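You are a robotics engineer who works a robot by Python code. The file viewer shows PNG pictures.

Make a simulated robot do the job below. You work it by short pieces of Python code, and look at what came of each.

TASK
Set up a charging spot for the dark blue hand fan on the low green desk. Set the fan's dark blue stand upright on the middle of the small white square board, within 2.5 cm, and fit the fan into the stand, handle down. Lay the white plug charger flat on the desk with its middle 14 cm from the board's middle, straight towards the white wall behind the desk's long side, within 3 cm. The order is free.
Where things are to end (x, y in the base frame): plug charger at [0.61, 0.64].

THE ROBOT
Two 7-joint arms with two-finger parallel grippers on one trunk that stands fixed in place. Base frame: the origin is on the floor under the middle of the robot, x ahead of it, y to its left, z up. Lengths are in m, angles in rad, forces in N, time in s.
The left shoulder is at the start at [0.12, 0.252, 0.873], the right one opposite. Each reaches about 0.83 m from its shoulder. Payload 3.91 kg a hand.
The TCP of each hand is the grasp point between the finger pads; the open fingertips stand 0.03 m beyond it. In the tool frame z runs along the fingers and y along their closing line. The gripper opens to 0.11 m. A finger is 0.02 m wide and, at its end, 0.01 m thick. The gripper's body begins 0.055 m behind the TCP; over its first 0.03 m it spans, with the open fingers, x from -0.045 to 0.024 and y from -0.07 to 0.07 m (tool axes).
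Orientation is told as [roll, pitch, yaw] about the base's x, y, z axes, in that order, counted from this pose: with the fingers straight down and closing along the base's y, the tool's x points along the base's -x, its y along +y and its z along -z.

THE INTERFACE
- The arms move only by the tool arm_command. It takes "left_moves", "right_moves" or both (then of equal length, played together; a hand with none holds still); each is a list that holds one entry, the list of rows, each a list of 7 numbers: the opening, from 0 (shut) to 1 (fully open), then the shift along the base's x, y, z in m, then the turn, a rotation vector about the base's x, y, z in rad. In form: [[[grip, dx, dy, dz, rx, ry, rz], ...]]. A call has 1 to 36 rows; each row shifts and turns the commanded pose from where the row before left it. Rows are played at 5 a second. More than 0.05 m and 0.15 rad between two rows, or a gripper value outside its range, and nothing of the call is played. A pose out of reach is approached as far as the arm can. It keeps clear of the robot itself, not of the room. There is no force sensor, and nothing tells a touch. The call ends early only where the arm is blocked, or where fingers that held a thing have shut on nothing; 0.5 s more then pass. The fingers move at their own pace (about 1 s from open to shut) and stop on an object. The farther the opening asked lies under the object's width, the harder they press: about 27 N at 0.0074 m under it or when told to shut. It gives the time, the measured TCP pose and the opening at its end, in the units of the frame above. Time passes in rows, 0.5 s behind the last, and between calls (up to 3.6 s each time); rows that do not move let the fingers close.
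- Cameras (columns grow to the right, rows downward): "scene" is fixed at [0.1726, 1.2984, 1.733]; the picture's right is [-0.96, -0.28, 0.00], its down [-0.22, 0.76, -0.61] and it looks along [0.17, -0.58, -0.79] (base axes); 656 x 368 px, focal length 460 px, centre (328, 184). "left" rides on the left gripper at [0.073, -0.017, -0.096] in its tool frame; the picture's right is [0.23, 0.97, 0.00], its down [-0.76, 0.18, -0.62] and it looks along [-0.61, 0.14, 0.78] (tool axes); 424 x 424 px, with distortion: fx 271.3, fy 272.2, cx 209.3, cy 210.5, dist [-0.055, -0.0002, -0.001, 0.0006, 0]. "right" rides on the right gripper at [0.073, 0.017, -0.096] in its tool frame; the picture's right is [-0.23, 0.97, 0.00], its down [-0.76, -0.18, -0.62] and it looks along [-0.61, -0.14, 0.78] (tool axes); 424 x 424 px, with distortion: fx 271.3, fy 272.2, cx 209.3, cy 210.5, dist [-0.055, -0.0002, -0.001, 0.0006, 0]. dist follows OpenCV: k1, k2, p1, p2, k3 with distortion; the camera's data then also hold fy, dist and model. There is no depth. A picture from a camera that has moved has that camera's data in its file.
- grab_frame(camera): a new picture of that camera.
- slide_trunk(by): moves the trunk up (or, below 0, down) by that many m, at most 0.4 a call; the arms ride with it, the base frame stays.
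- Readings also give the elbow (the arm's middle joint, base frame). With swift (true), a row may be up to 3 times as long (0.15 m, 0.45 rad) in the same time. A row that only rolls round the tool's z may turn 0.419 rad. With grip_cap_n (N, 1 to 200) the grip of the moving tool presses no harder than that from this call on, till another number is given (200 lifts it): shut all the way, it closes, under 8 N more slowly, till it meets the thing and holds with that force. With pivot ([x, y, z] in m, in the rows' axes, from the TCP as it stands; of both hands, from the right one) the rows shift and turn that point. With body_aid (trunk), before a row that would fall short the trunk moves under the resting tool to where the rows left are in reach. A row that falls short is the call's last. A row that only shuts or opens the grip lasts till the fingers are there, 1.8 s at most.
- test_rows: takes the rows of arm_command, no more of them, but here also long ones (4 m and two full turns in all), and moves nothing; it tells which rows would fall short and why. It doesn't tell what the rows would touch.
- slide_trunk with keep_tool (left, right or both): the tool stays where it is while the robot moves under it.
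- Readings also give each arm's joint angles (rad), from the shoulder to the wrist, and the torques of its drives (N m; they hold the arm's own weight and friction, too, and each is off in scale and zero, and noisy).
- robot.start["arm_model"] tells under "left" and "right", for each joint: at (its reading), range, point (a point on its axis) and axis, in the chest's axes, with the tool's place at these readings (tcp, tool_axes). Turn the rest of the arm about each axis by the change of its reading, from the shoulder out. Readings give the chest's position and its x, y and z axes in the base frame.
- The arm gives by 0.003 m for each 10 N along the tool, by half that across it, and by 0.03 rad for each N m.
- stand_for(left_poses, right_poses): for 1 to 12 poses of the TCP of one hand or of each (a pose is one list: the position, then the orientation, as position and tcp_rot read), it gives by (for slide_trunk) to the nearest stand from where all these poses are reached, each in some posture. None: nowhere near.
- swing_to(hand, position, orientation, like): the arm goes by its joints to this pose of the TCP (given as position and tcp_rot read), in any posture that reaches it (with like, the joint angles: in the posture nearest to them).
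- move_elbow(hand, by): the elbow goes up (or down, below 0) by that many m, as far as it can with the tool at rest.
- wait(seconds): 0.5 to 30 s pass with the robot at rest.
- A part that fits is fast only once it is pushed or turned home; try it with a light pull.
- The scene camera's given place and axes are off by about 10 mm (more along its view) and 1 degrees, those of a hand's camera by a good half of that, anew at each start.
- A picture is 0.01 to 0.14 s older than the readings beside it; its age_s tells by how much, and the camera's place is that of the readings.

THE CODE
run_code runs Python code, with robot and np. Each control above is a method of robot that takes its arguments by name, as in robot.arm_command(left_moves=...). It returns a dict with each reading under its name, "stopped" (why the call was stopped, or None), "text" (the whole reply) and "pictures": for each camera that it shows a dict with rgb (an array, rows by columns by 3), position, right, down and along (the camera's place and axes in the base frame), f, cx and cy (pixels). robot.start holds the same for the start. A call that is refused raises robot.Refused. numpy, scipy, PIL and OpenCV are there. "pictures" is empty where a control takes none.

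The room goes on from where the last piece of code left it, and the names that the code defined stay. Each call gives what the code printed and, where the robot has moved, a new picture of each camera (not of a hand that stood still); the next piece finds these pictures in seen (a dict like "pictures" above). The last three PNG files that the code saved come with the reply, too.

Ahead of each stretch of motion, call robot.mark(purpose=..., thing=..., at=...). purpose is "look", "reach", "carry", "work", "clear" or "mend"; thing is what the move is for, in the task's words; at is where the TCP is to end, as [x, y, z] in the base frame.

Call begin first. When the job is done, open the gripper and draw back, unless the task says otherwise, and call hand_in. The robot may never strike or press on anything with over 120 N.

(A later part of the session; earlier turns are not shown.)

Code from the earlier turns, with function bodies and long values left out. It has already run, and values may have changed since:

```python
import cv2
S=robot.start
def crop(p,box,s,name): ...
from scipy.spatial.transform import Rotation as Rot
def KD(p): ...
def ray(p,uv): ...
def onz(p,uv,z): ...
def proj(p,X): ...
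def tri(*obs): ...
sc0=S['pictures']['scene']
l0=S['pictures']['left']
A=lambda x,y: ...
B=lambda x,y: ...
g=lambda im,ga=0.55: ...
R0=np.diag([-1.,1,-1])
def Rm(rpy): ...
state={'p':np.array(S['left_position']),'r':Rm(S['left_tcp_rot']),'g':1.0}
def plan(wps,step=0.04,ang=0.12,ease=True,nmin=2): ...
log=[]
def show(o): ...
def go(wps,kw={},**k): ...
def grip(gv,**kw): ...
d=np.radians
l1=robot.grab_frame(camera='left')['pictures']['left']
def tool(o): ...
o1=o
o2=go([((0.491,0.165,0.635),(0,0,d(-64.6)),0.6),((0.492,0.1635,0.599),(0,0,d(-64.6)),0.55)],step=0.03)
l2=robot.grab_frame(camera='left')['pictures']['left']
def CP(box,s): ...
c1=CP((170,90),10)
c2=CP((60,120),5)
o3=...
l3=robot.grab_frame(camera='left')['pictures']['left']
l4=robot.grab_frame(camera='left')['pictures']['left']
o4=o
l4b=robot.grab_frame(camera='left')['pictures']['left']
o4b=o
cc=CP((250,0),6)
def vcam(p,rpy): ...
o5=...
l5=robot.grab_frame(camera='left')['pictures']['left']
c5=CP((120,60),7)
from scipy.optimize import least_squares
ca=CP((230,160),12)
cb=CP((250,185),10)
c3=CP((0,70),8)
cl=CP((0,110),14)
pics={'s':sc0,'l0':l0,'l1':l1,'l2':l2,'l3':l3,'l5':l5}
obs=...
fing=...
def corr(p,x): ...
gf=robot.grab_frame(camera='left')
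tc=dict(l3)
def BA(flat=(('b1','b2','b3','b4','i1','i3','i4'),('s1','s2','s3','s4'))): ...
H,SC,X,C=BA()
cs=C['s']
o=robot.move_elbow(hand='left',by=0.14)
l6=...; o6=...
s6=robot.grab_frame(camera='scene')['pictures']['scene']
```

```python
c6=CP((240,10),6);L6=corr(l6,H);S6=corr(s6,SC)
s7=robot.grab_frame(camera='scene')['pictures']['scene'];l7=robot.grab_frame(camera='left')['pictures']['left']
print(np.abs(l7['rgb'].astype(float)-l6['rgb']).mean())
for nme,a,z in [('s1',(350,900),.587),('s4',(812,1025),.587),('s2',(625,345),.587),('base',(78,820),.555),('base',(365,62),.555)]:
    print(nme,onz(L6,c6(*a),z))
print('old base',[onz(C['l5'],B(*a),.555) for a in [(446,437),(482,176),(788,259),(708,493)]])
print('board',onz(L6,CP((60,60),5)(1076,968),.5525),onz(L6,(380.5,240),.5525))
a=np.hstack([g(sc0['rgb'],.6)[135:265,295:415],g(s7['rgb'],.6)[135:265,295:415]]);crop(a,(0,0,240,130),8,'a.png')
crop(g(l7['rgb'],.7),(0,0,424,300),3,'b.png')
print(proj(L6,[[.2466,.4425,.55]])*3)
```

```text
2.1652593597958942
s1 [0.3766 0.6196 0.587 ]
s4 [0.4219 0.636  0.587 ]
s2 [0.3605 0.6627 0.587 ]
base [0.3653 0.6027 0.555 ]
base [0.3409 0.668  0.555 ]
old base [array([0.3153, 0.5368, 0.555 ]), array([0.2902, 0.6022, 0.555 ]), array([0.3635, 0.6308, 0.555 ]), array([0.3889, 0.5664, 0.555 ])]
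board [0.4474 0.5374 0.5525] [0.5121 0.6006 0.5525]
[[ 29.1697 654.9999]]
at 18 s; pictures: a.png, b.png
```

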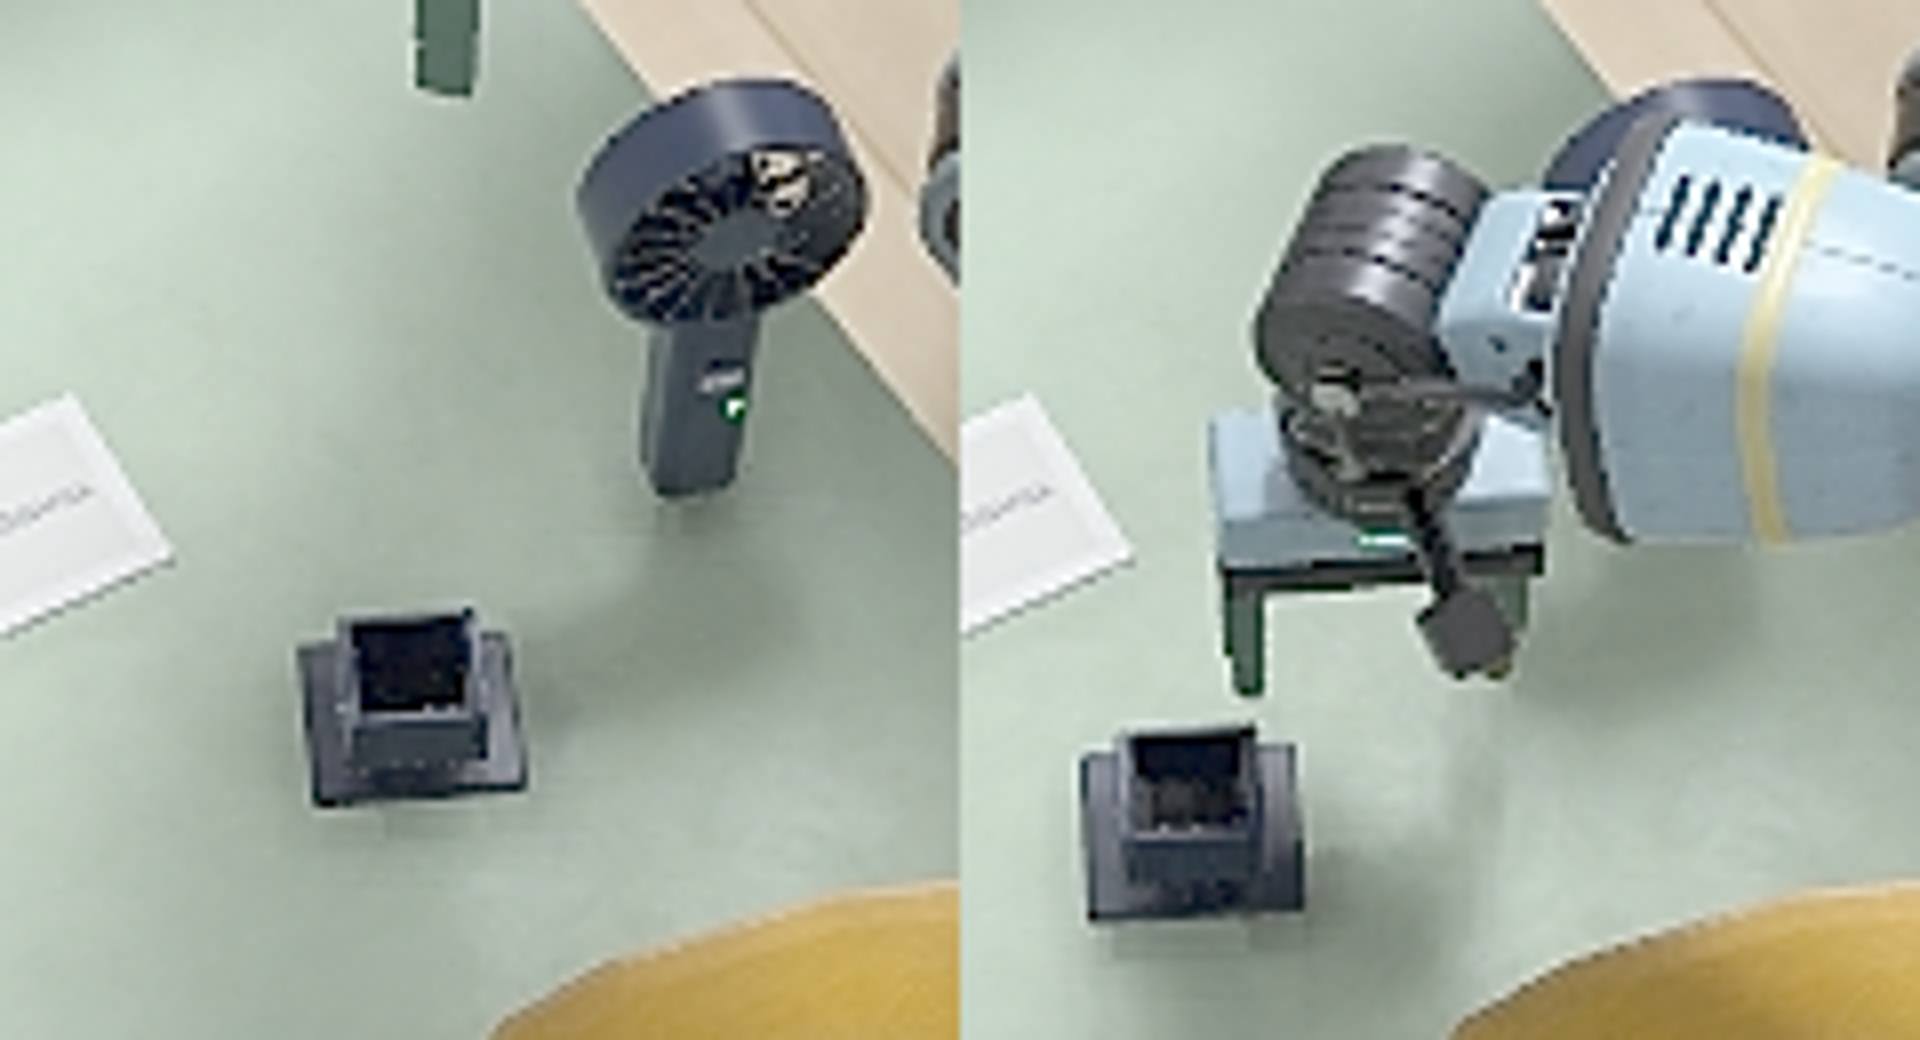

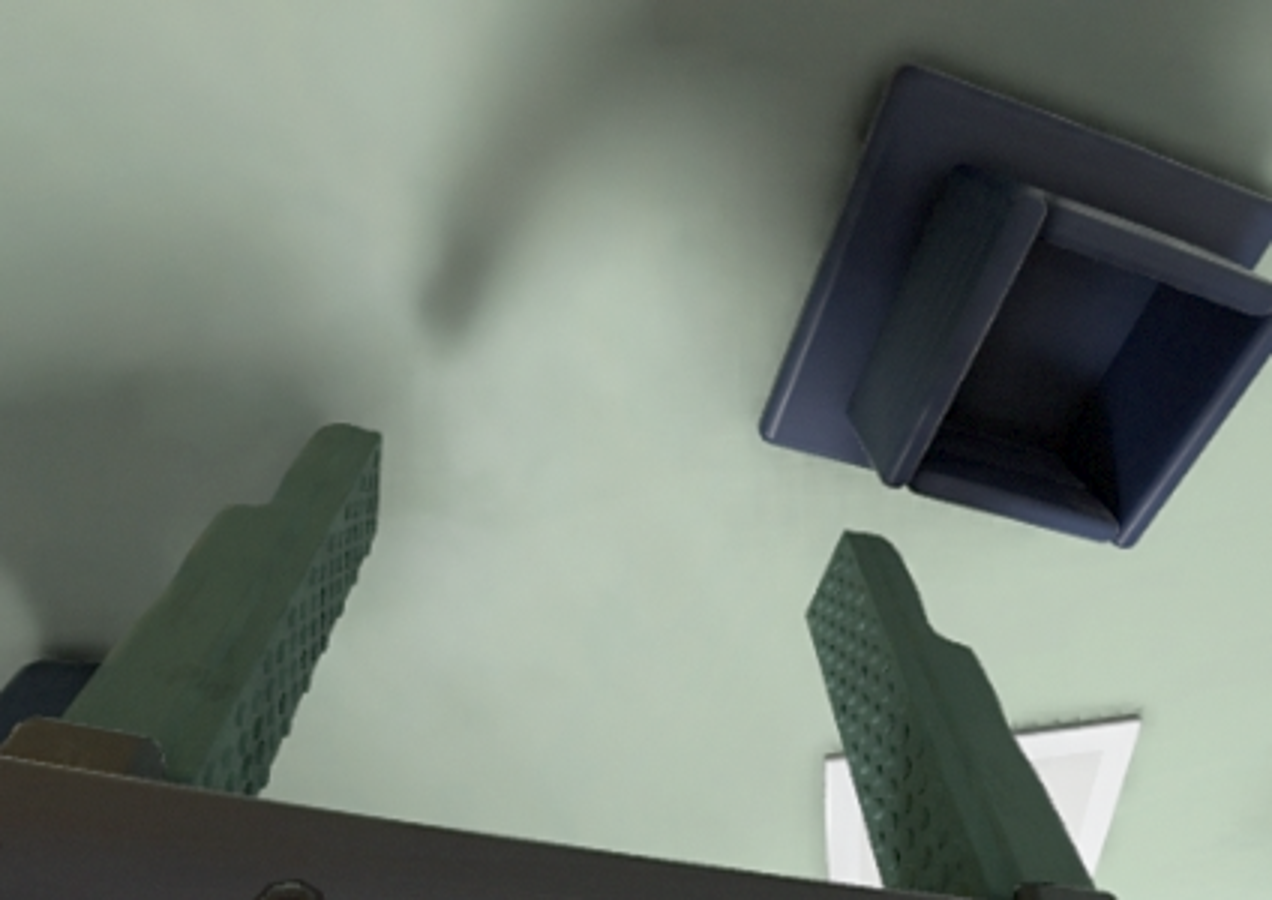

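```python
print([onz(S6,a,.61) for a in [(348,282),(358,262),(380,251)]])
robot.mark(purpose='mend',thing="fan's dark blue stand",at=[0.39,0.65,0.64])
o7=go([((0.344,0.589,0.645),(0,0,d(-68.7)),0.72),((0.375,0.63,0.655),(0,0,d(-69.5)),0.72),((0.39,0.65,0.64),(0,0,d(-69.8)),0.72)],step=0.022)
l7=robot.grab_frame(camera='left')['pictures']['left']
crop(g(l7['rgb'],.6),(110,60,310,240),6,'a.png')
```

```text
[array([0.2783, 0.7899, 0.61  ]), array([0.2677, 0.7258, 0.61  ]), array([0.218 , 0.6761, 0.61  ])]
stopped None
time 19.5
left_position [0.3895, 0.6514, 0.6391]
left_tcp_rot [-0.004, -0.004, -1.218]
left_gripper_width 0.0789
left_joint angles [-0.724, 1.401, 1.354, 1.614, 1.553, -1.461, -1.342]
left_joint torques [5.07, 2.22, 6.08, -0.57, -0.12, 0.08, -0.23]
left_elbow [0.0901, 0.5836, 0.8637]
chest position [0.1046, 0.0004, 0.8861]
at 19 s; pictures: scene, left, a.png
```

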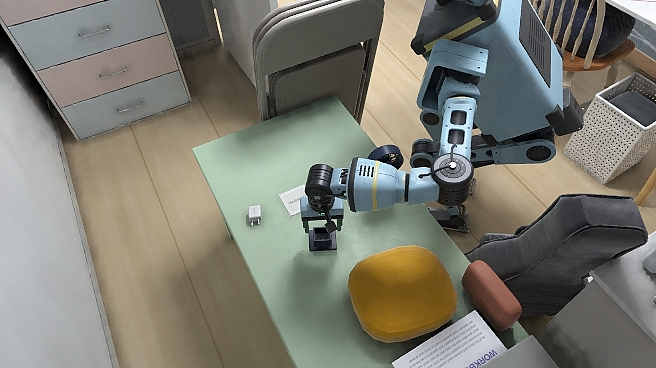

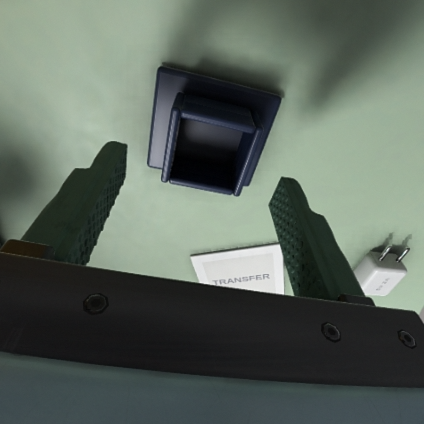

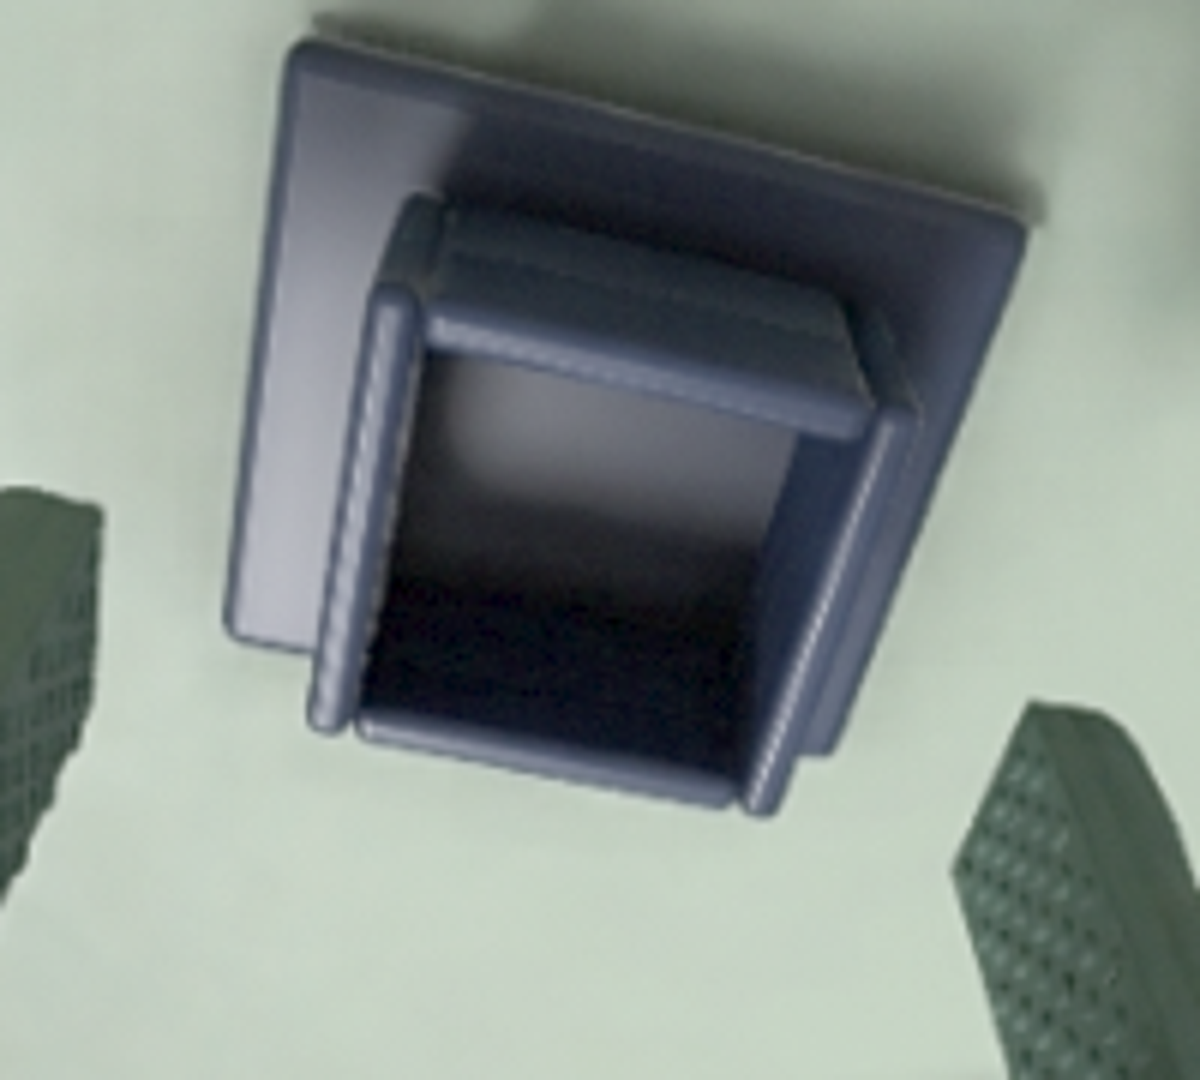

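```python
c7=CP((110,60),6);L7=corr(l7,H)
Q=np.array([onz(L7,c7(*a),.587) for a in [(328,722),(395,300),(900,418),(762,806)]]);m=Q.mean(0)
v=Q[3]+Q[2]-Q[0]-Q[1];yw=np.degrees(np.arctan2(v[1],v[0]));print(Q,m,yw)
assert np.linalg.norm(m[:2]-[.39,.65])<.005
robot.mark(purpose='reach',thing="fan's dark blue stand",at=[float(m[0]),float(m[1]),0.597])
o8=go([((m[0],m[1],0.597),(0,0,d(yw-90)),0.72)],step=0.014)
l8=robot.grab_frame(camera='left')['pictures']['left']
```

```text
[[0.3791 0.623  0.587 ]
 [0.3636 0.6653 0.587 ]
 [0.4081 0.6817 0.587 ]
 [0.4237 0.6395 0.587 ]] [0.3936 0.6524 0.587 ] 20.27934772695932
stopped None
time 21.2
left_position [0.3952, 0.6526, 0.5957]
left_tcp_rot [-0.004, -0.004, -1.218]
left_gripper_width 0.0789
left_joint angles [-0.754, 1.436, 1.246, 1.571, 1.566, -1.323, -1.351]
left_joint torques [5.54, 2.14, 6.04, -0.78, 0.06, 0.04, -0.37]
left_elbow [0.1032, 0.587, 0.8637]
chest position [0.1047, 0.0004, 0.8861]
at 21 s; pictures: scene, left
```

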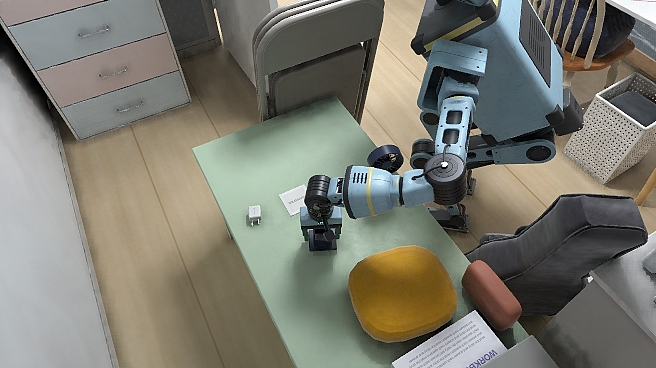

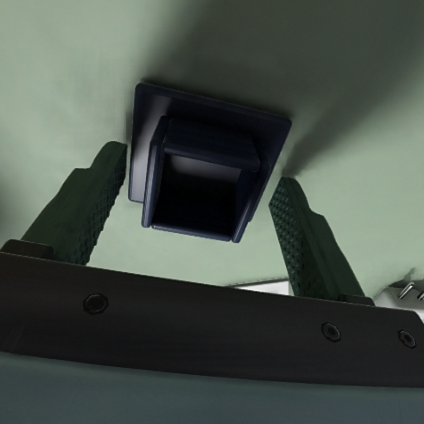

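```python
o9=grip(0.0,grip_cap_n=15)
l9=robot.grab_frame(camera='left')['pictures']['left']
crop(g(l9['rgb'],.5),(100,60,320,260),6,'a.png')
```

```text
stopped None
time 22.7
left_position [0.3952, 0.6526, 0.5955]
left_tcp_rot [-0.004, -0.004, -1.218]
left_gripper_width 0.0518
left_joint angles [-0.754, 1.436, 1.246, 1.571, 1.566, -1.323, -1.351]
left_joint torques [6.1, 1.72, 5.99, -0.61, 0.01, -0.11, -0.25]
left_elbow [0.1032, 0.587, 0.8637]
chest position [0.1047, 0.0004, 0.8861]
at 23 s; pictures: scene, left, a.png
```

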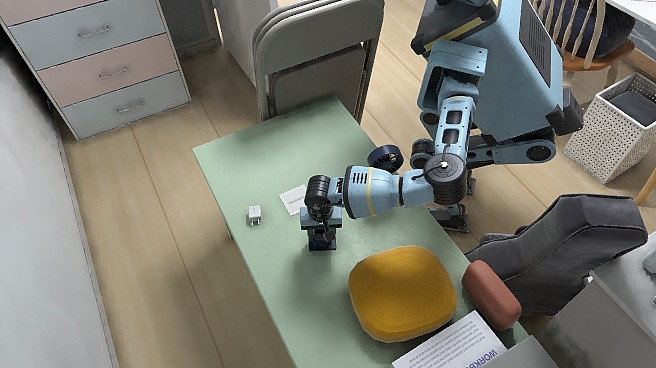

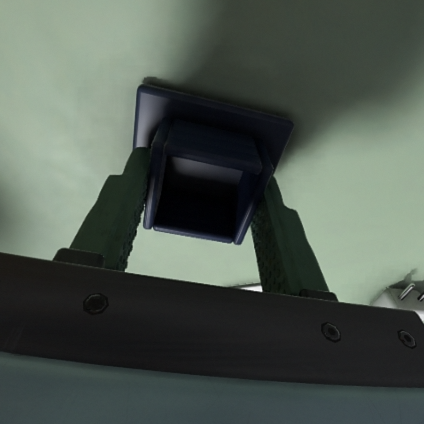

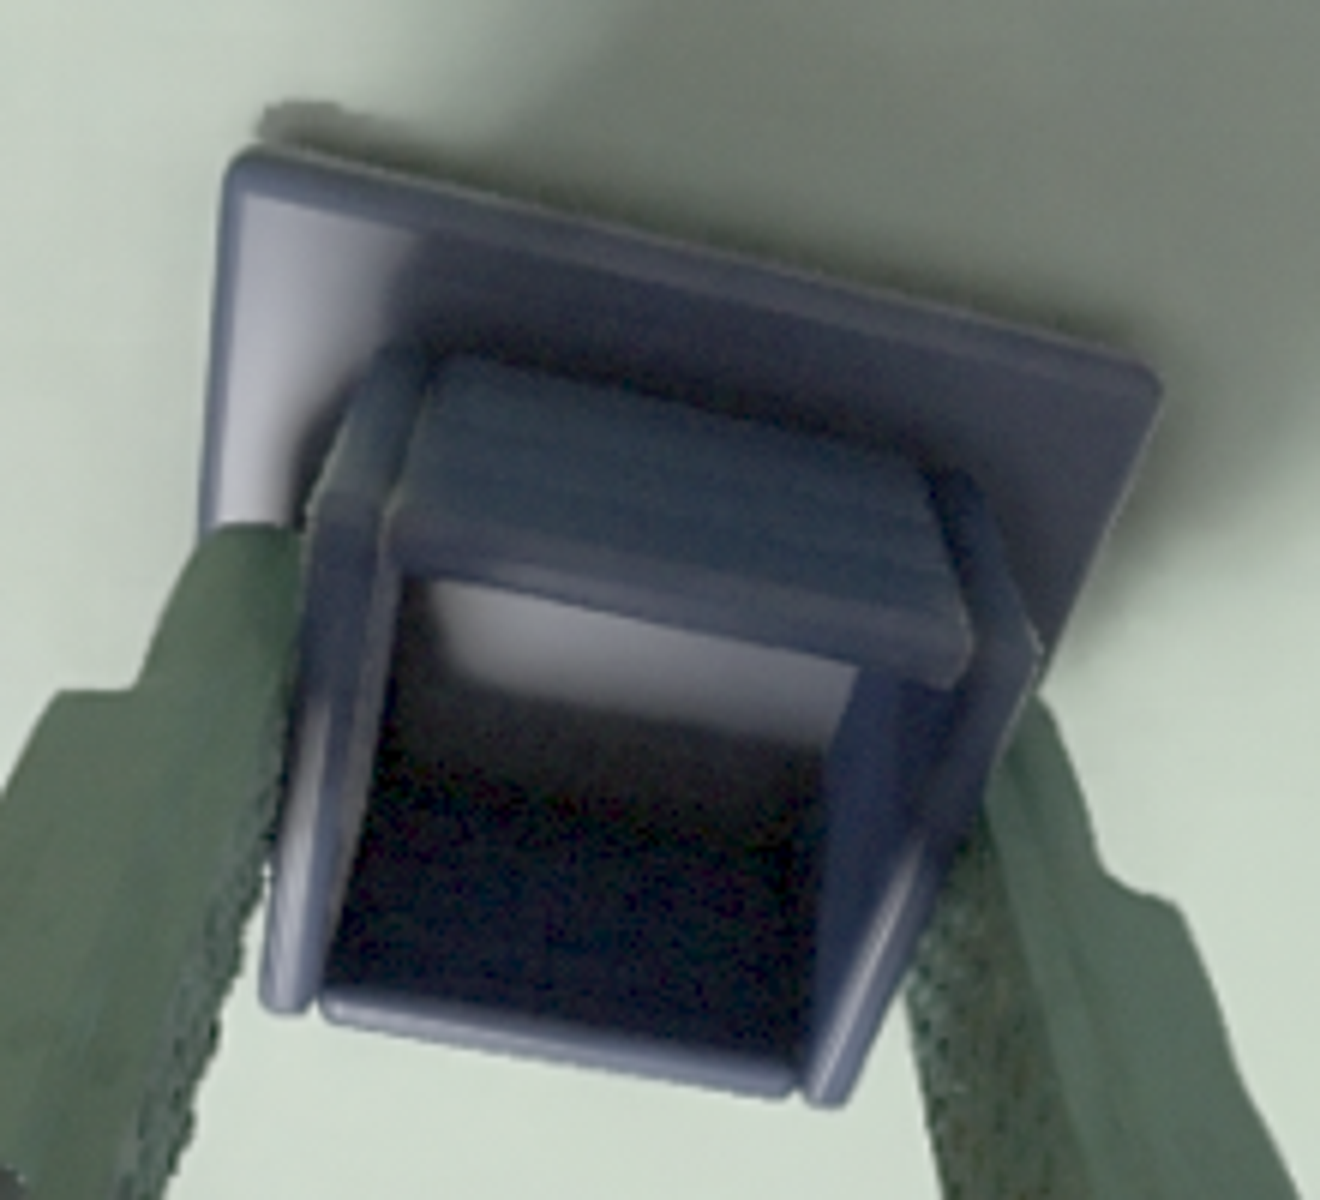

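```python
c9=CP((100,60),6);L9=corr(l9,H)
Q=np.array([onz(L9,c9(*a),.587) for a in [(288,998),(347,520),(1003,668),(828,1092)]]);m=Q.mean(0);p,R=tool(o9);off=R.T@(m-p);print(Q,off)
robot.mark(purpose='carry',thing="fan's dark blue stand",at=[0.51,0.538,0.598])
o10=go([((0.40,0.647,0.63),(0,0,d(-68.5)),0),((0.45,0.597,0.645),(0,0,d(-57)),0),((0.505,0.543,0.632),(0,0,d(-45)),0),((0.51,0.538,0.615),(0,0,d(-45)),0),((0.51,0.538,0.5985),(0,0,d(-45)),0)],step=0.02)
l10=robot.grab_frame(camera='left')['pictures']['left']
crop(g(l10['rgb'],.7),(80,40,340,280),5,'a.png')
```

```text
[[0.3796 0.6234 0.587 ]
 [0.3641 0.6652 0.587 ]
 [0.4092 0.6812 0.587 ]
 [0.4245 0.6399 0.587 ]] [ 0.0002 -0.0009  0.0085]
stopped None
time 25.6
left_position [0.5107, 0.5397, 0.5995]
left_tcp_rot [-0.004, -0.001, -0.784]
left_gripper_width 0.0518
left_joint angles [-0.819, 1.77, 1.316, 1.58, 1.574, -1.323, -0.578]
left_joint torques [9.01, 1.37, 4.1, -0.45, -0.19, 0.29, -0.2]
left_elbow [0.2146, 0.5731, 0.8661]
chest position [0.1045, -0.0004, 0.8861]
at 26 s; pictures: scene, left, a.png
```

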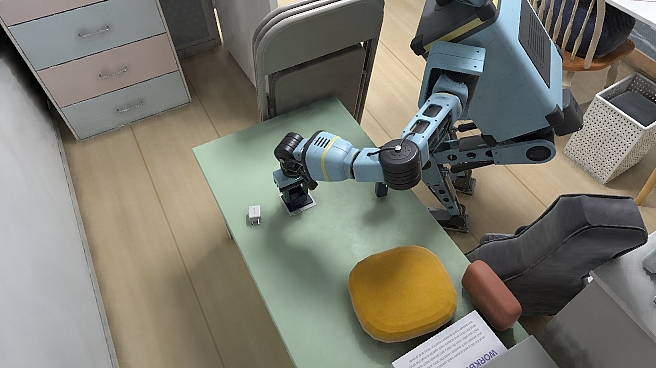

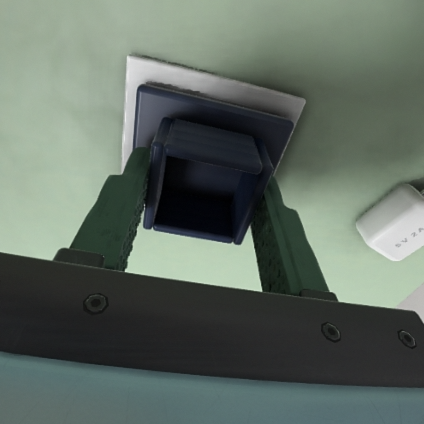

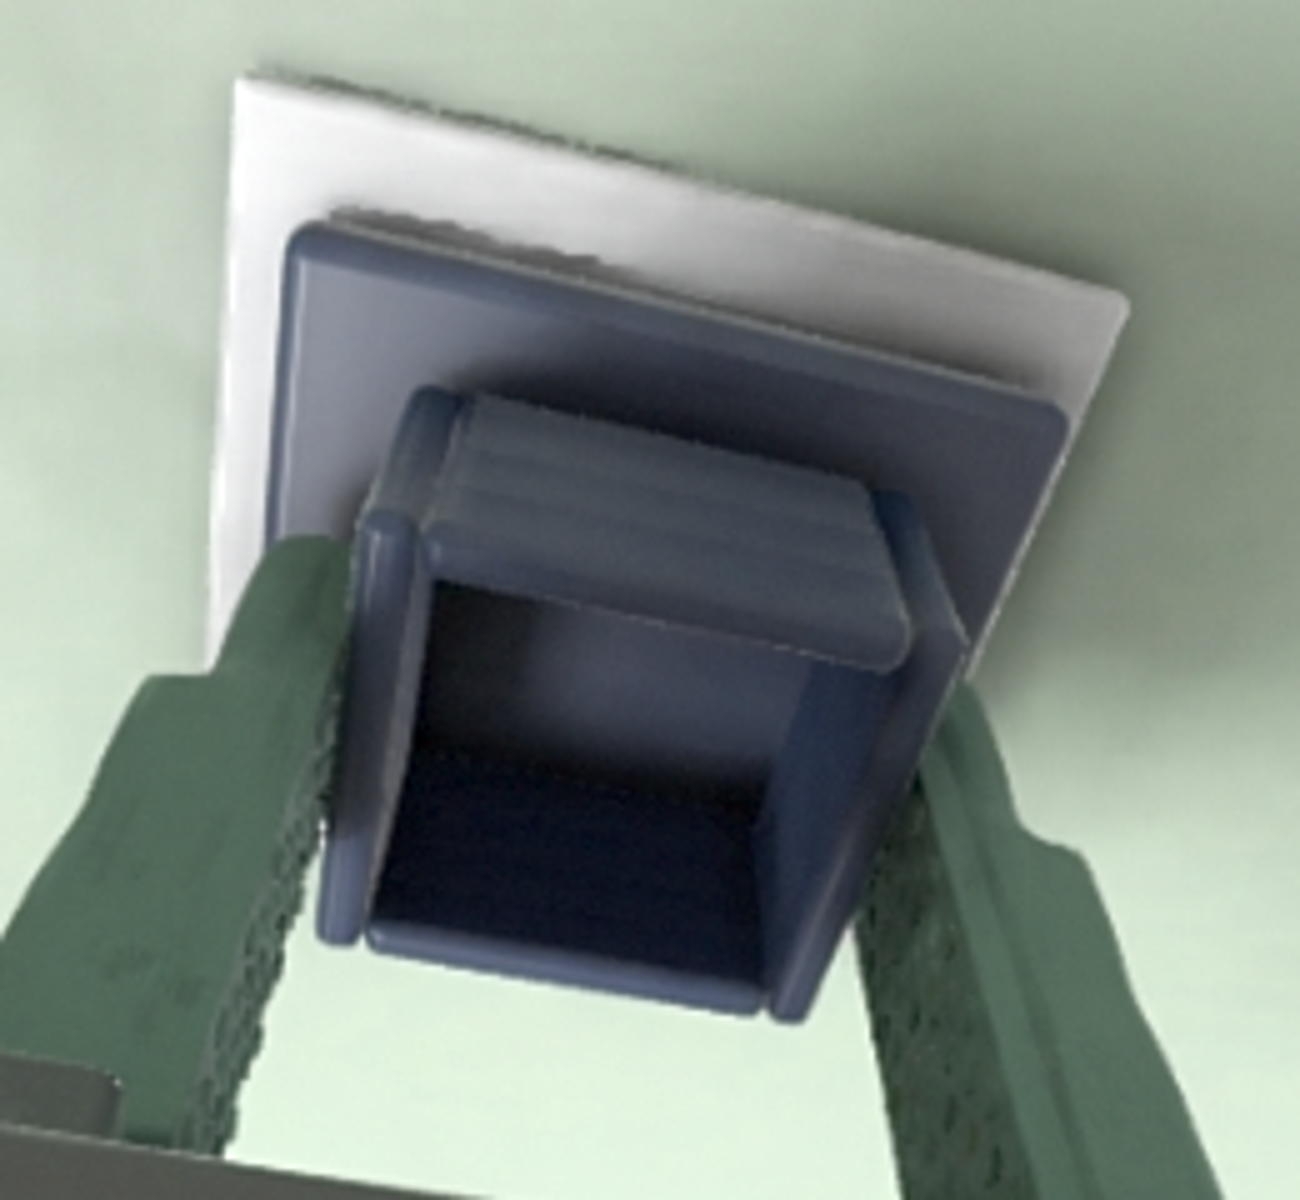

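```python
o11=robot.arm_command(left_moves=[[[0,0,0,-0.0018,0,0,0],[0,0,0,0,0,0,0],[0.75,0,0,0,0,0,0]]]);show(o11)
state['p']=state['p']+[0,0,-.0018];state['g']=.75
l11=robot.grab_frame(camera='left')['pictures']['left']
crop(g(l11['rgb'],.5),(100,60,320,260),6,'a.png')
# fan head: back rim circle in l0, front rim + silhouette in scene
rim=[cc(*a) for a in [(252,20),(285,180),(335,325),(385,440),(430,505),(490,543),(540,525),(590,430),(625,300),(645,150),(655,20)]]
cf=CP((355,135),14)
front=[cf(*a) for a in [(222,500),(255,555),(330,575),(520,525),(620,460),(680,360),(650,280),(560,250),(420,280),(290,375)]]
back=[cf(*a) for a in [(168,345),(215,255),(320,180),(440,140),(560,148)]]
def onplane(p,uv,P,n):
    o_,d_=ray(p,uv);return o_+d_*((P-o_)@n)/(d_@n)
def circ(c,yaw,r,off,N=720):
    t=np.array([np.cos(yaw),np.sin(yaw),0]);n=np.array([-t[1],t[0],0]);a=np.linspace(0,2*np.pi,N)[:,None]
    return c+off*n+r*(np.cos(a)*t+np.sin(a)*np.array([0,0,1]))
def cdist(P,pts):
    return np.array([cv2.pointPolygonTest(P.astype(np.float32),(float(u),float(v)),True) for u,v in pts])
def rf(x):
    c=x[:3];return np.r_[cdist(proj(C['l0'],circ(c,x[3],x[4],-x[5])),rim),cdist(proj(cs,circ(c,x[3],x[4],x[5])),front),cdist(proj(cs,circ(c,x[3],x[4],-x[5])),back)]
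so=least_squares(rf,[.265,.436,.71,d(23),.048,.02],diff_step=1e-3);print(so.x,np.degrees(so.x[3]),so.fun.round(1));FX=so.x
```

```text
stopped None
time 27.0
left_position [0.5123, 0.5392, 0.5939]
left_tcp_rot [-0.007, 0.001, -0.784]
left_gripper_width 0.0825
left_joint angles [-0.826, 1.773, 1.309, 1.578, 1.571, -1.311, -0.574]
left_joint torques [12.2, -0.18, 6.1, -0.38, -0.03, -0.11, -0.29]
left_elbow [0.2137, 0.572, 0.8676]
chest position [0.1051, -0.0003, 0.8852]
[0.2672 0.4407 0.7125 0.5716 0.0492 0.017 ] 32.75103164759578 [ 0.4 -0.1  0.6  0.3  0.  -0.7 -0.6  0.8  0.7  0.3 -0.7  0.1 -0.2  0.2
  0.6  0.  -0.5 -0.5 -0.4  0.1  0.9  0.1  0.1  0.4  0.3 -0.1]
at 27 s; pictures: scene, left, a.png
```

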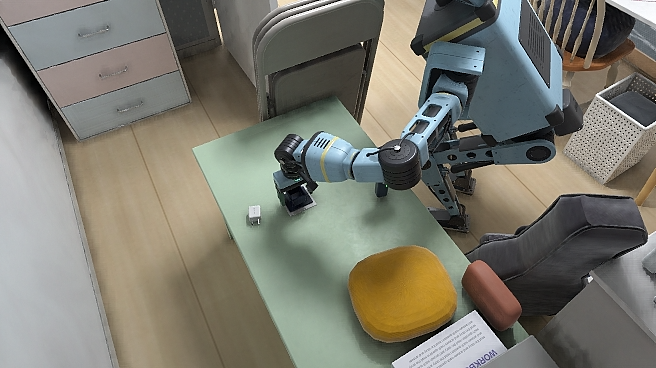

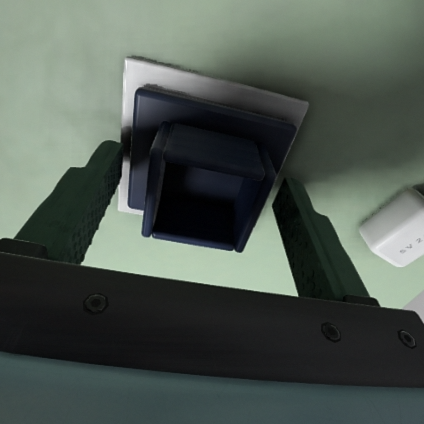

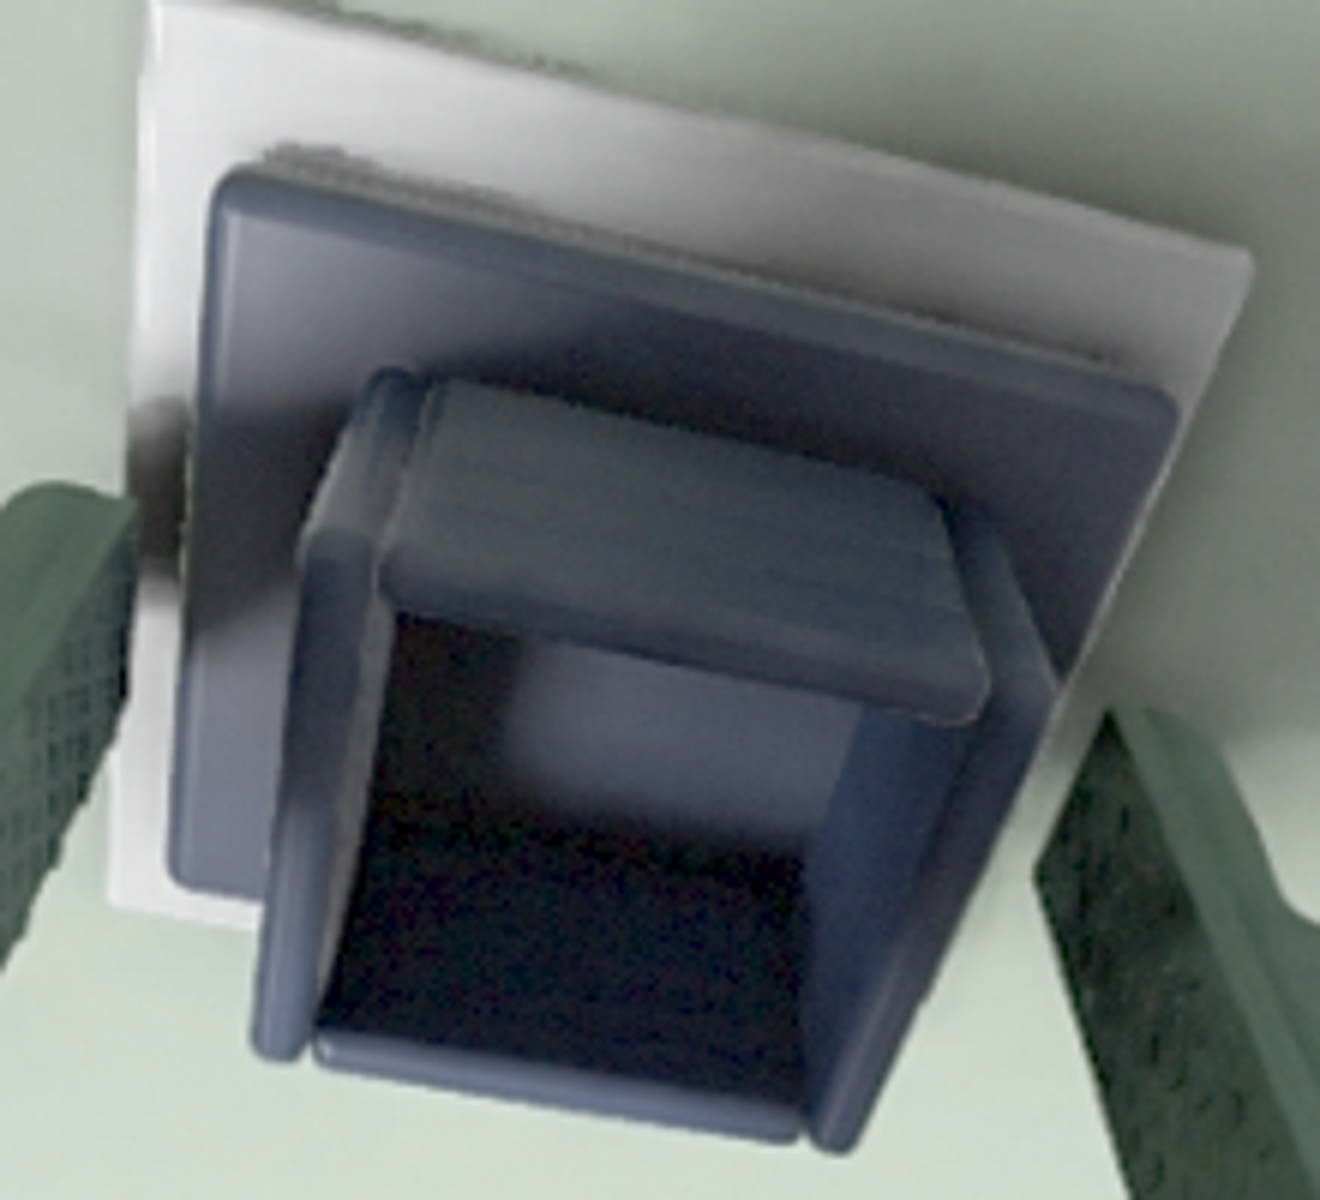

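```python
poses=[[.267,.441,.83,0,0,d(32)],[.267,.441,.735,0,0,d(32)],[.51,.538,.80,0,0,d(45)],[.51,.538,.74,0,0,d(45)]]
print(robot.stand_for(left_poses=[[float(v) for v in q] for q in poses])['text'])
rows,_=plan([((0.51,0.538,0.70),(0,0,d(-40)),0.75),((0.42,0.50,0.83),(0,0,d(-5)),0.75),((0.267,0.441,0.83),(0,0,d(32)),0.75),((0.267,0.441,0.735),(0,0,d(32)),0.75)])
print(len(rows),robot.test_rows(left_moves=[rows])['text'])
```

```text
by: -0.1
18 left hand would fall short: row 17, 18 (row 17: joint 4 at its end (1 is at the shoulder); short by 0.01 m and 0.0 rad; the last pose is in reach with the trunk moved by -0.05 m; with body_aid the robot looks for a place from which the rows are in reach)
at 27 s; pictures: scene
```

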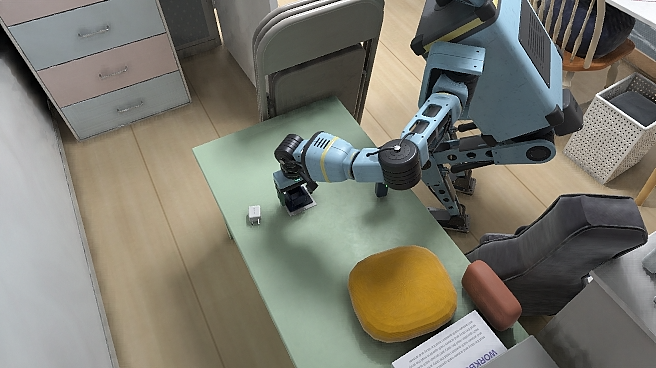

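```python
AM=S['arm_model']['left'];rng_=np.array(AM['range'])
def fk(q,o=o11):
    Rc=np.array(o['chest axes']).T;pc=np.array(o['chest position']);R=np.eye(3);t=np.zeros(3);pts=[]
    for i in range(7):
        P=np.array(AM['point'][i]);a=np.array(AM['axis'][i]);pts.append(pc+Rc@(R@P+t))
        Ri=Rot.from_rotvec(a/np.linalg.norm(a)*(q[i]-AM['at'][i])).as_matrix();t=t+R@(P-Ri@P);R=R@Ri
    return pc+Rc@(R@np.array(AM['tcp'])+t),Rc@R@np.array(AM['tool_axes']).T,np.array(pts)
q11=np.array(o11['left_joint angles']);p,R,pts=fk(q11);print(p,Rot.from_matrix(R@R0).as_euler('xyz'),pts[3])
def ikstep(q,p,r,it=8):
    q=q.copy()
    for _ in range(it):
        def e(q):
            a,b,_=fk(q);return np.r_[p-a,(r*Rot.from_matrix(b@R0).inv()).as_rotvec()]
        e0=e(q);J=np.stack([(e0-e(q+1e-5*np.eye(7)[i]))/1e-5 for i in range(7)],1);q=q+np.linalg.pinv(J)@e0
    return q
def simrows(q,rows,p=None,r=None):
    p=state['p'].copy() if p is None else p;r=state['r'] if r is None else r
    for w in rows:
        p=p+w[1:4];r=Rot.from_rotvec(w[4:])*r;q=ikstep(q,p,r);print(p.round(3),q.round(2),fk(q)[2][3].round(3))
    return q
def fanpose(c,yaw,lean,back):
    t=np.array([np.cos(yaw),np.sin(yaw),0]);n=np.array([-t[1],t[0],0])
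    r=Rot.from_rotvec(n*lean)*Rm((0,0,yaw-np.pi/2));up=r.apply([0,0,1]);return c+up*back,r.as_euler('xyz')
pg,rg=fanpose(FX[:3],d(32),d(10),.012);pp,_=fanpose(FX[:3],d(32),d(10),.105);print(pg,pp,rg)
rows,_=plan([((0.51,0.538,0.66),(0,0,d(-45)),0.75),((0.42,0.51,0.81),rg,1),(pp,rg,1),(pg,rg,1)])
print(robot.test_rows(left_moves=[rows])['text']);simrows(q11,rows)
qq=ikstep(np.array(AM['at']),pp,Rm(rg),20);print('from start posture',qq,fk(qq)[2][3])
```

```text
[0.5107 0.5391 0.5937] [-0.0038  0.0013 -0.7833] [0.2151 0.5718 0.8636]
[0.269  0.4418 0.7244] [0.2827 0.4503 0.8159] [-0.1745  0.     -1.0123]
every row is in reach
[0.51  0.538 0.61 ] [-0.8   1.76  1.32  1.6   1.57 -1.35 -0.57] [0.211 0.573 0.867]
[0.51  0.538 0.637] [-0.75  1.75  1.35  1.62  1.58 -1.42 -0.57] [0.207 0.574 0.871]
[0.503 0.536 0.672] [-0.69  1.72  1.39  1.65  1.6  -1.53 -0.58] [0.199 0.576 0.877]
[0.484 0.53  0.703] [-0.64  1.68  1.42  1.7   1.64 -1.64 -0.61] [0.187 0.579 0.88 ]
[0.466 0.524 0.734] [-0.58  1.66  1.46  1.74  1.68 -1.75 -0.63] [0.177 0.581 0.882]
[0.447 0.518 0.765] [-0.53  1.64  1.5   1.77  1.73 -1.87 -0.65] [0.17  0.582 0.885]
[0.429 0.513 0.796] [-0.48  1.63  1.55  1.79  1.79 -1.98 -0.66] [0.165 0.582 0.887]
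[0.402 0.502 0.811] [-0.45  1.58  1.58  1.87  1.85 -2.04 -0.62] [0.151 0.584 0.884]
[0.369 0.488 0.812] [-0.42  1.5   1.6   2.    1.9  -2.07 -0.55] [0.126 0.586 0.875]
[0.335 0.473 0.814] [-0.4   1.43  1.63  2.13  1.95 -2.09 -0.48] [0.102 0.585 0.865]
[0.301 0.459 0.815] [-0.37  1.35  1.66  2.24  2.02 -2.12 -0.41] [0.08  0.583 0.855]
[0.28  0.449 0.8  ] [-0.38  1.28  1.65  2.33  2.03 -2.1  -0.4 ] [0.059 0.579 0.845]
[0.275 0.445 0.764] [-0.41  1.21  1.57  2.39  1.93 -2.02 -0.44] [0.039 0.574 0.836]
[0.271 0.443 0.737] [-0.44  1.17  1.5   2.43  1.85 -1.95 -0.48] [0.025 0.57  0.831]
[0.269 0.442 0.724] [-0.46  1.15  1.47  2.45  1.81 -1.92 -0.49] [0.02  0.568 0.83 ]
from start posture [ 1.8512  1.9987 -0.755   2.3007  2.1203 -1.8204 -0.5718] [0.0229 0.563  0.9447]
at 27 s; pictures: scene
```

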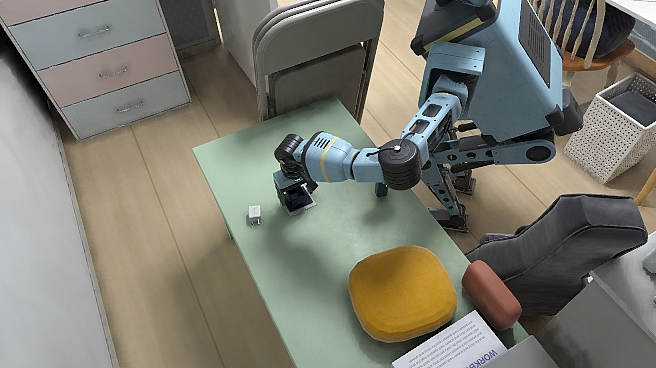

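```python
def simpath(q,p0,r0,wps,verbose=False):
    sv=dict(state);state['p']=np.array(p0);state['r']=Rm(r0);rows,_=plan(wps,step=.02,ang=.06);state.update(sv)
    p=np.array(p0,float);r=Rm(r0)
    for i,w in enumerate(rows):
        p=p+w[1:4];r=Rot.from_rotvec(w[4:])*r;q=ikstep(q,p,r,3)
        if verbose and i%3==0:print('  ',p.round(3),q.round(2),fk(q)[2][3].round(3))
    return q
J=lambda o:np.array(o['left_joint angles'])
for a,b in [(S,o1),(o1,o2),(o2,o3),(o4b,o5),(o6,o7),(o9,o10)]:
    q=simpath(J(a),a['left_position'],a['left_tcp_rot'],[(b['left_position'],b['left_tcp_rot'],0)]);print(q.round(2),J(b).round(2),fk(q)[2][3].round(3),b['left_elbow'])
def family(p,rpy,q0):
    out=[]
    for j1 in np.arange(-1.0,2.1,.3):
        def e(x):
            a,b,_=fk(np.r_[j1,x]);return np.r_[p-a,.2*(Rm(rpy)*Rot.from_matrix(b@R0).inv()).as_rotvec()]
        s_=least_squares(e,np.r_[2.0,1.0-j1*.8,q0[3:]]);q=np.r_[j1,s_.x];print('  ',q.round(2),fk(q)[2][3].round(3),round(s_.cost,6))
print('pre');family(pp,rg,np.array(AM['at']))
print('grasp');family(pg,rg,np.array(AM['at']))
print('lift');family(np.array([.51,.538,.70]),(0,0,d(-45)),q11)
```

```text
[-0.11  2.62  0.71  2.13  1.95 -0.92  0.03] [-0.33  2.46  0.99  2.13  1.78 -1.16  0.12] [0.36 0.4  1.05] [0.3687, 0.444, 0.9892]
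[-0.5   2.56  0.91  2.03  1.62 -1.03  0.2 ] [-0.65  2.48  1.09  2.02  1.54 -1.18  0.2 ] [0.401 0.416 0.946] [0.3971, 0.4371, 0.9083]
[-0.69  2.17  1.1   0.69  1.9  -1.4  -1.46] [-0.68  2.16  1.08  0.7   1.91 -1.4  -1.46] [0.328 0.512 0.886] [0.3259, 0.5128, 0.8856]
[-0.34  1.19  1.25  1.98  1.46 -1.76 -1.13] [-0.3   1.18  1.21  1.98  1.44 -1.77 -1.14] [0.037 0.571 0.817] [0.0375, 0.5712, 0.8123]
[-0.88  1.4   1.49  1.62  1.58 -1.44 -1.34] [-0.72  1.4   1.35  1.61  1.55 -1.46 -1.34] [0.092 0.585 0.87 ] [0.0901, 0.5836, 0.8637]
[-0.76  1.77  1.25  1.58  1.59 -1.31 -0.58] [-0.82  1.77  1.32  1.58  1.57 -1.32 -0.58] [0.214 0.572 0.868] [0.2146, 0.5731, 0.8661]
pre
   [-1.    1.24  2.19  2.3   2.09 -1.95 -0.49] [0.038 0.574 0.904] 0.0
   [-0.7   1.29  1.96  2.3   2.08 -2.05 -0.43] [0.053 0.579 0.875] 0.0
   [-0.4   1.31  1.72  2.3   2.07 -2.13 -0.38] [0.066 0.581 0.852] 0.0
   [-0.1   1.31  1.47  2.3   2.06 -2.2  -0.33] [0.08  0.581 0.832] 0.0
   [ 0.2   1.29  1.22  2.3   2.07 -2.27 -0.28] [0.096 0.58  0.812] 0.0
   [ 0.5   1.25  0.99  2.3   2.07 -2.37 -0.21] [0.116 0.575 0.789] 0.0
   [ 0.8   1.16  0.78  2.3   2.11 -2.49 -0.1 ] [0.147 0.565 0.76 ] 0.0
   [ 1.1   1.    0.64  2.3   2.24 -2.69  0.15] [0.2   0.541 0.724] 0.0
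   [ 1.4   2.32 -0.59  2.3   2.26 -1.47 -0.82] [0.009 0.507 1.057] 0.0
   [ 1.7   2.08 -0.68  2.3   2.15 -1.73 -0.63] [0.015 0.552 0.975] 0.0
   [ 2.    1.94 -0.85  2.3   2.1  -1.89 -0.53] [0.031 0.57  0.922] 0.0
grasp
   [-1.    1.13  1.86  2.45  1.86 -1.69 -0.56] [0.007 0.565 0.9  ] 0.0
   [-0.7   1.15  1.64  2.45  1.83 -1.82 -0.52] [0.013 0.568 0.86 ] 0.0
   [-0.4   1.15  1.42  2.45  1.81 -1.94 -0.48] [0.022 0.567 0.822] 0.0
   [-0.1   1.11  1.21  2.45  1.79 -2.08 -0.45] [0.036 0.563 0.783] 0.0
   [ 0.2   1.05  1.02  2.45  1.76 -2.24 -0.41] [0.058 0.552 0.74 ] 0.0
   [ 0.5   0.92  0.87  2.45  1.75 -2.46 -0.35] [0.094 0.531 0.69 ] 0.0
   [ 0.8   0.73  0.77  2.45  1.76 -2.75 -0.25] [0.154 0.49  0.64 ] 0.0
   [ 1.1   2.44 -0.77  2.45  2.16 -0.98 -0.89] [0.057 0.483 1.104] 0.0
   [ 1.4   2.24 -0.85  2.45  2.01 -1.25 -0.72] [0.021 0.528 1.032] 0.0
   [ 1.7   2.11 -1.    2.45  1.93 -1.46 -0.63] [0.008 0.551 0.971] 0.0
   [ 2.    2.03 -1.19  2.45  1.88 -1.62 -0.58] [0.006 0.562 0.921] 0.0
lift
   [-1.    1.74  1.83  1.62  1.55 -1.66 -0.57] [0.205 0.575 0.864] 0.0
   [-0.7   1.74  1.48  1.62  1.59 -1.6  -0.57] [0.204 0.575 0.879] 0.0
   [-0.4   1.75  1.13  1.62  1.64 -1.55 -0.57] [0.204 0.574 0.895] 0.0
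   [-0.1   1.79  0.76  1.62  1.71 -1.47 -0.58] [0.204 0.572 0.917] 0.0
   [ 0.2   1.95  0.29  1.62  1.89 -1.28 -0.62] [0.212 0.558 0.968] 0.0
   [ 0.5   1.93  0.    1.75  1.87 -1.18 -0.61] [0.177 0.563 0.978] 0.000362
   [ 0.8   1.56  0.    1.8   1.56 -1.49 -0.56] [0.15  0.584 0.87 ] 0.000794
   [ 1.1   1.2   0.    1.74  1.25 -1.9  -0.62] [0.19  0.561 0.768] 0.00033
   [ 1.4   1.21 -0.32  1.62  1.29 -1.93 -0.61] [0.219 0.56  0.789] 0.0
   [ 1.7   1.35 -0.78  1.62  1.45 -1.76 -0.58] [0.208 0.572 0.835] 0.0
   [ 2.    1.39 -1.15  1.62  1.52 -1.69 -0.57] [0.205 0.574 0.856] 0.0
at 27 s; pictures: none, as the robot has not moved
```

```python
robot.mark(purpose='clear',thing="fan's dark blue stand",at=[0.511,0.539,0.815])
o12=robot.slide_trunk(by=0.22);print(o12['text']);log.append(o12)
state['p']=np.array(o12['left_position']);state['r']=Rm(o12['left_tcp_rot'])
l12=robot.grab_frame(camera='left')['pictures']['left']
crop(g(l12['rgb'],.6),(150,20,270,140),10,'a.png')
```

```text
time: 30.3
left_position: [0.5102, 0.5392, 0.8151]
left_tcp_rot: [-0.004, 0.0, -0.785]
left_gripper_width: 0.0825
left_joint angles: [-0.62, 2.037, 0.646, 1.379, 1.892, -1.093, -0.677]
left_joint torques: [14.79, 6.86, 5.22, -3.02, 0.06, -0.15, -0.29]
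left_elbow: [0.2343, 0.5399, 1.1363]
right_position: [0.3841, -0.3207, 1.0533]
right_tcp_rot: [0.001, 0.0, 0.0]
right_gripper_width: 0.11
right_joint angles: [0.236, 2.152, 0.557, 2.166, -1.0, 1.424, -2.344]
right_joint torques: [8.88, 9.82, 7.96, -4.64, 0.15, 0.1, -0.07]
right_elbow: [0.1532, -0.523, 1.2728]
trunk travel left (down, up): [-0.357, 0.157]
chest position: [0.0549, 0.0006, 1.1025]
chest axes: [[0.8638, 0.0, -0.5039], [0.0, 1.0, 0.0], [0.5039, 0.0, 0.8638]]
at 30 s; pictures: scene, right, left, a.png
```

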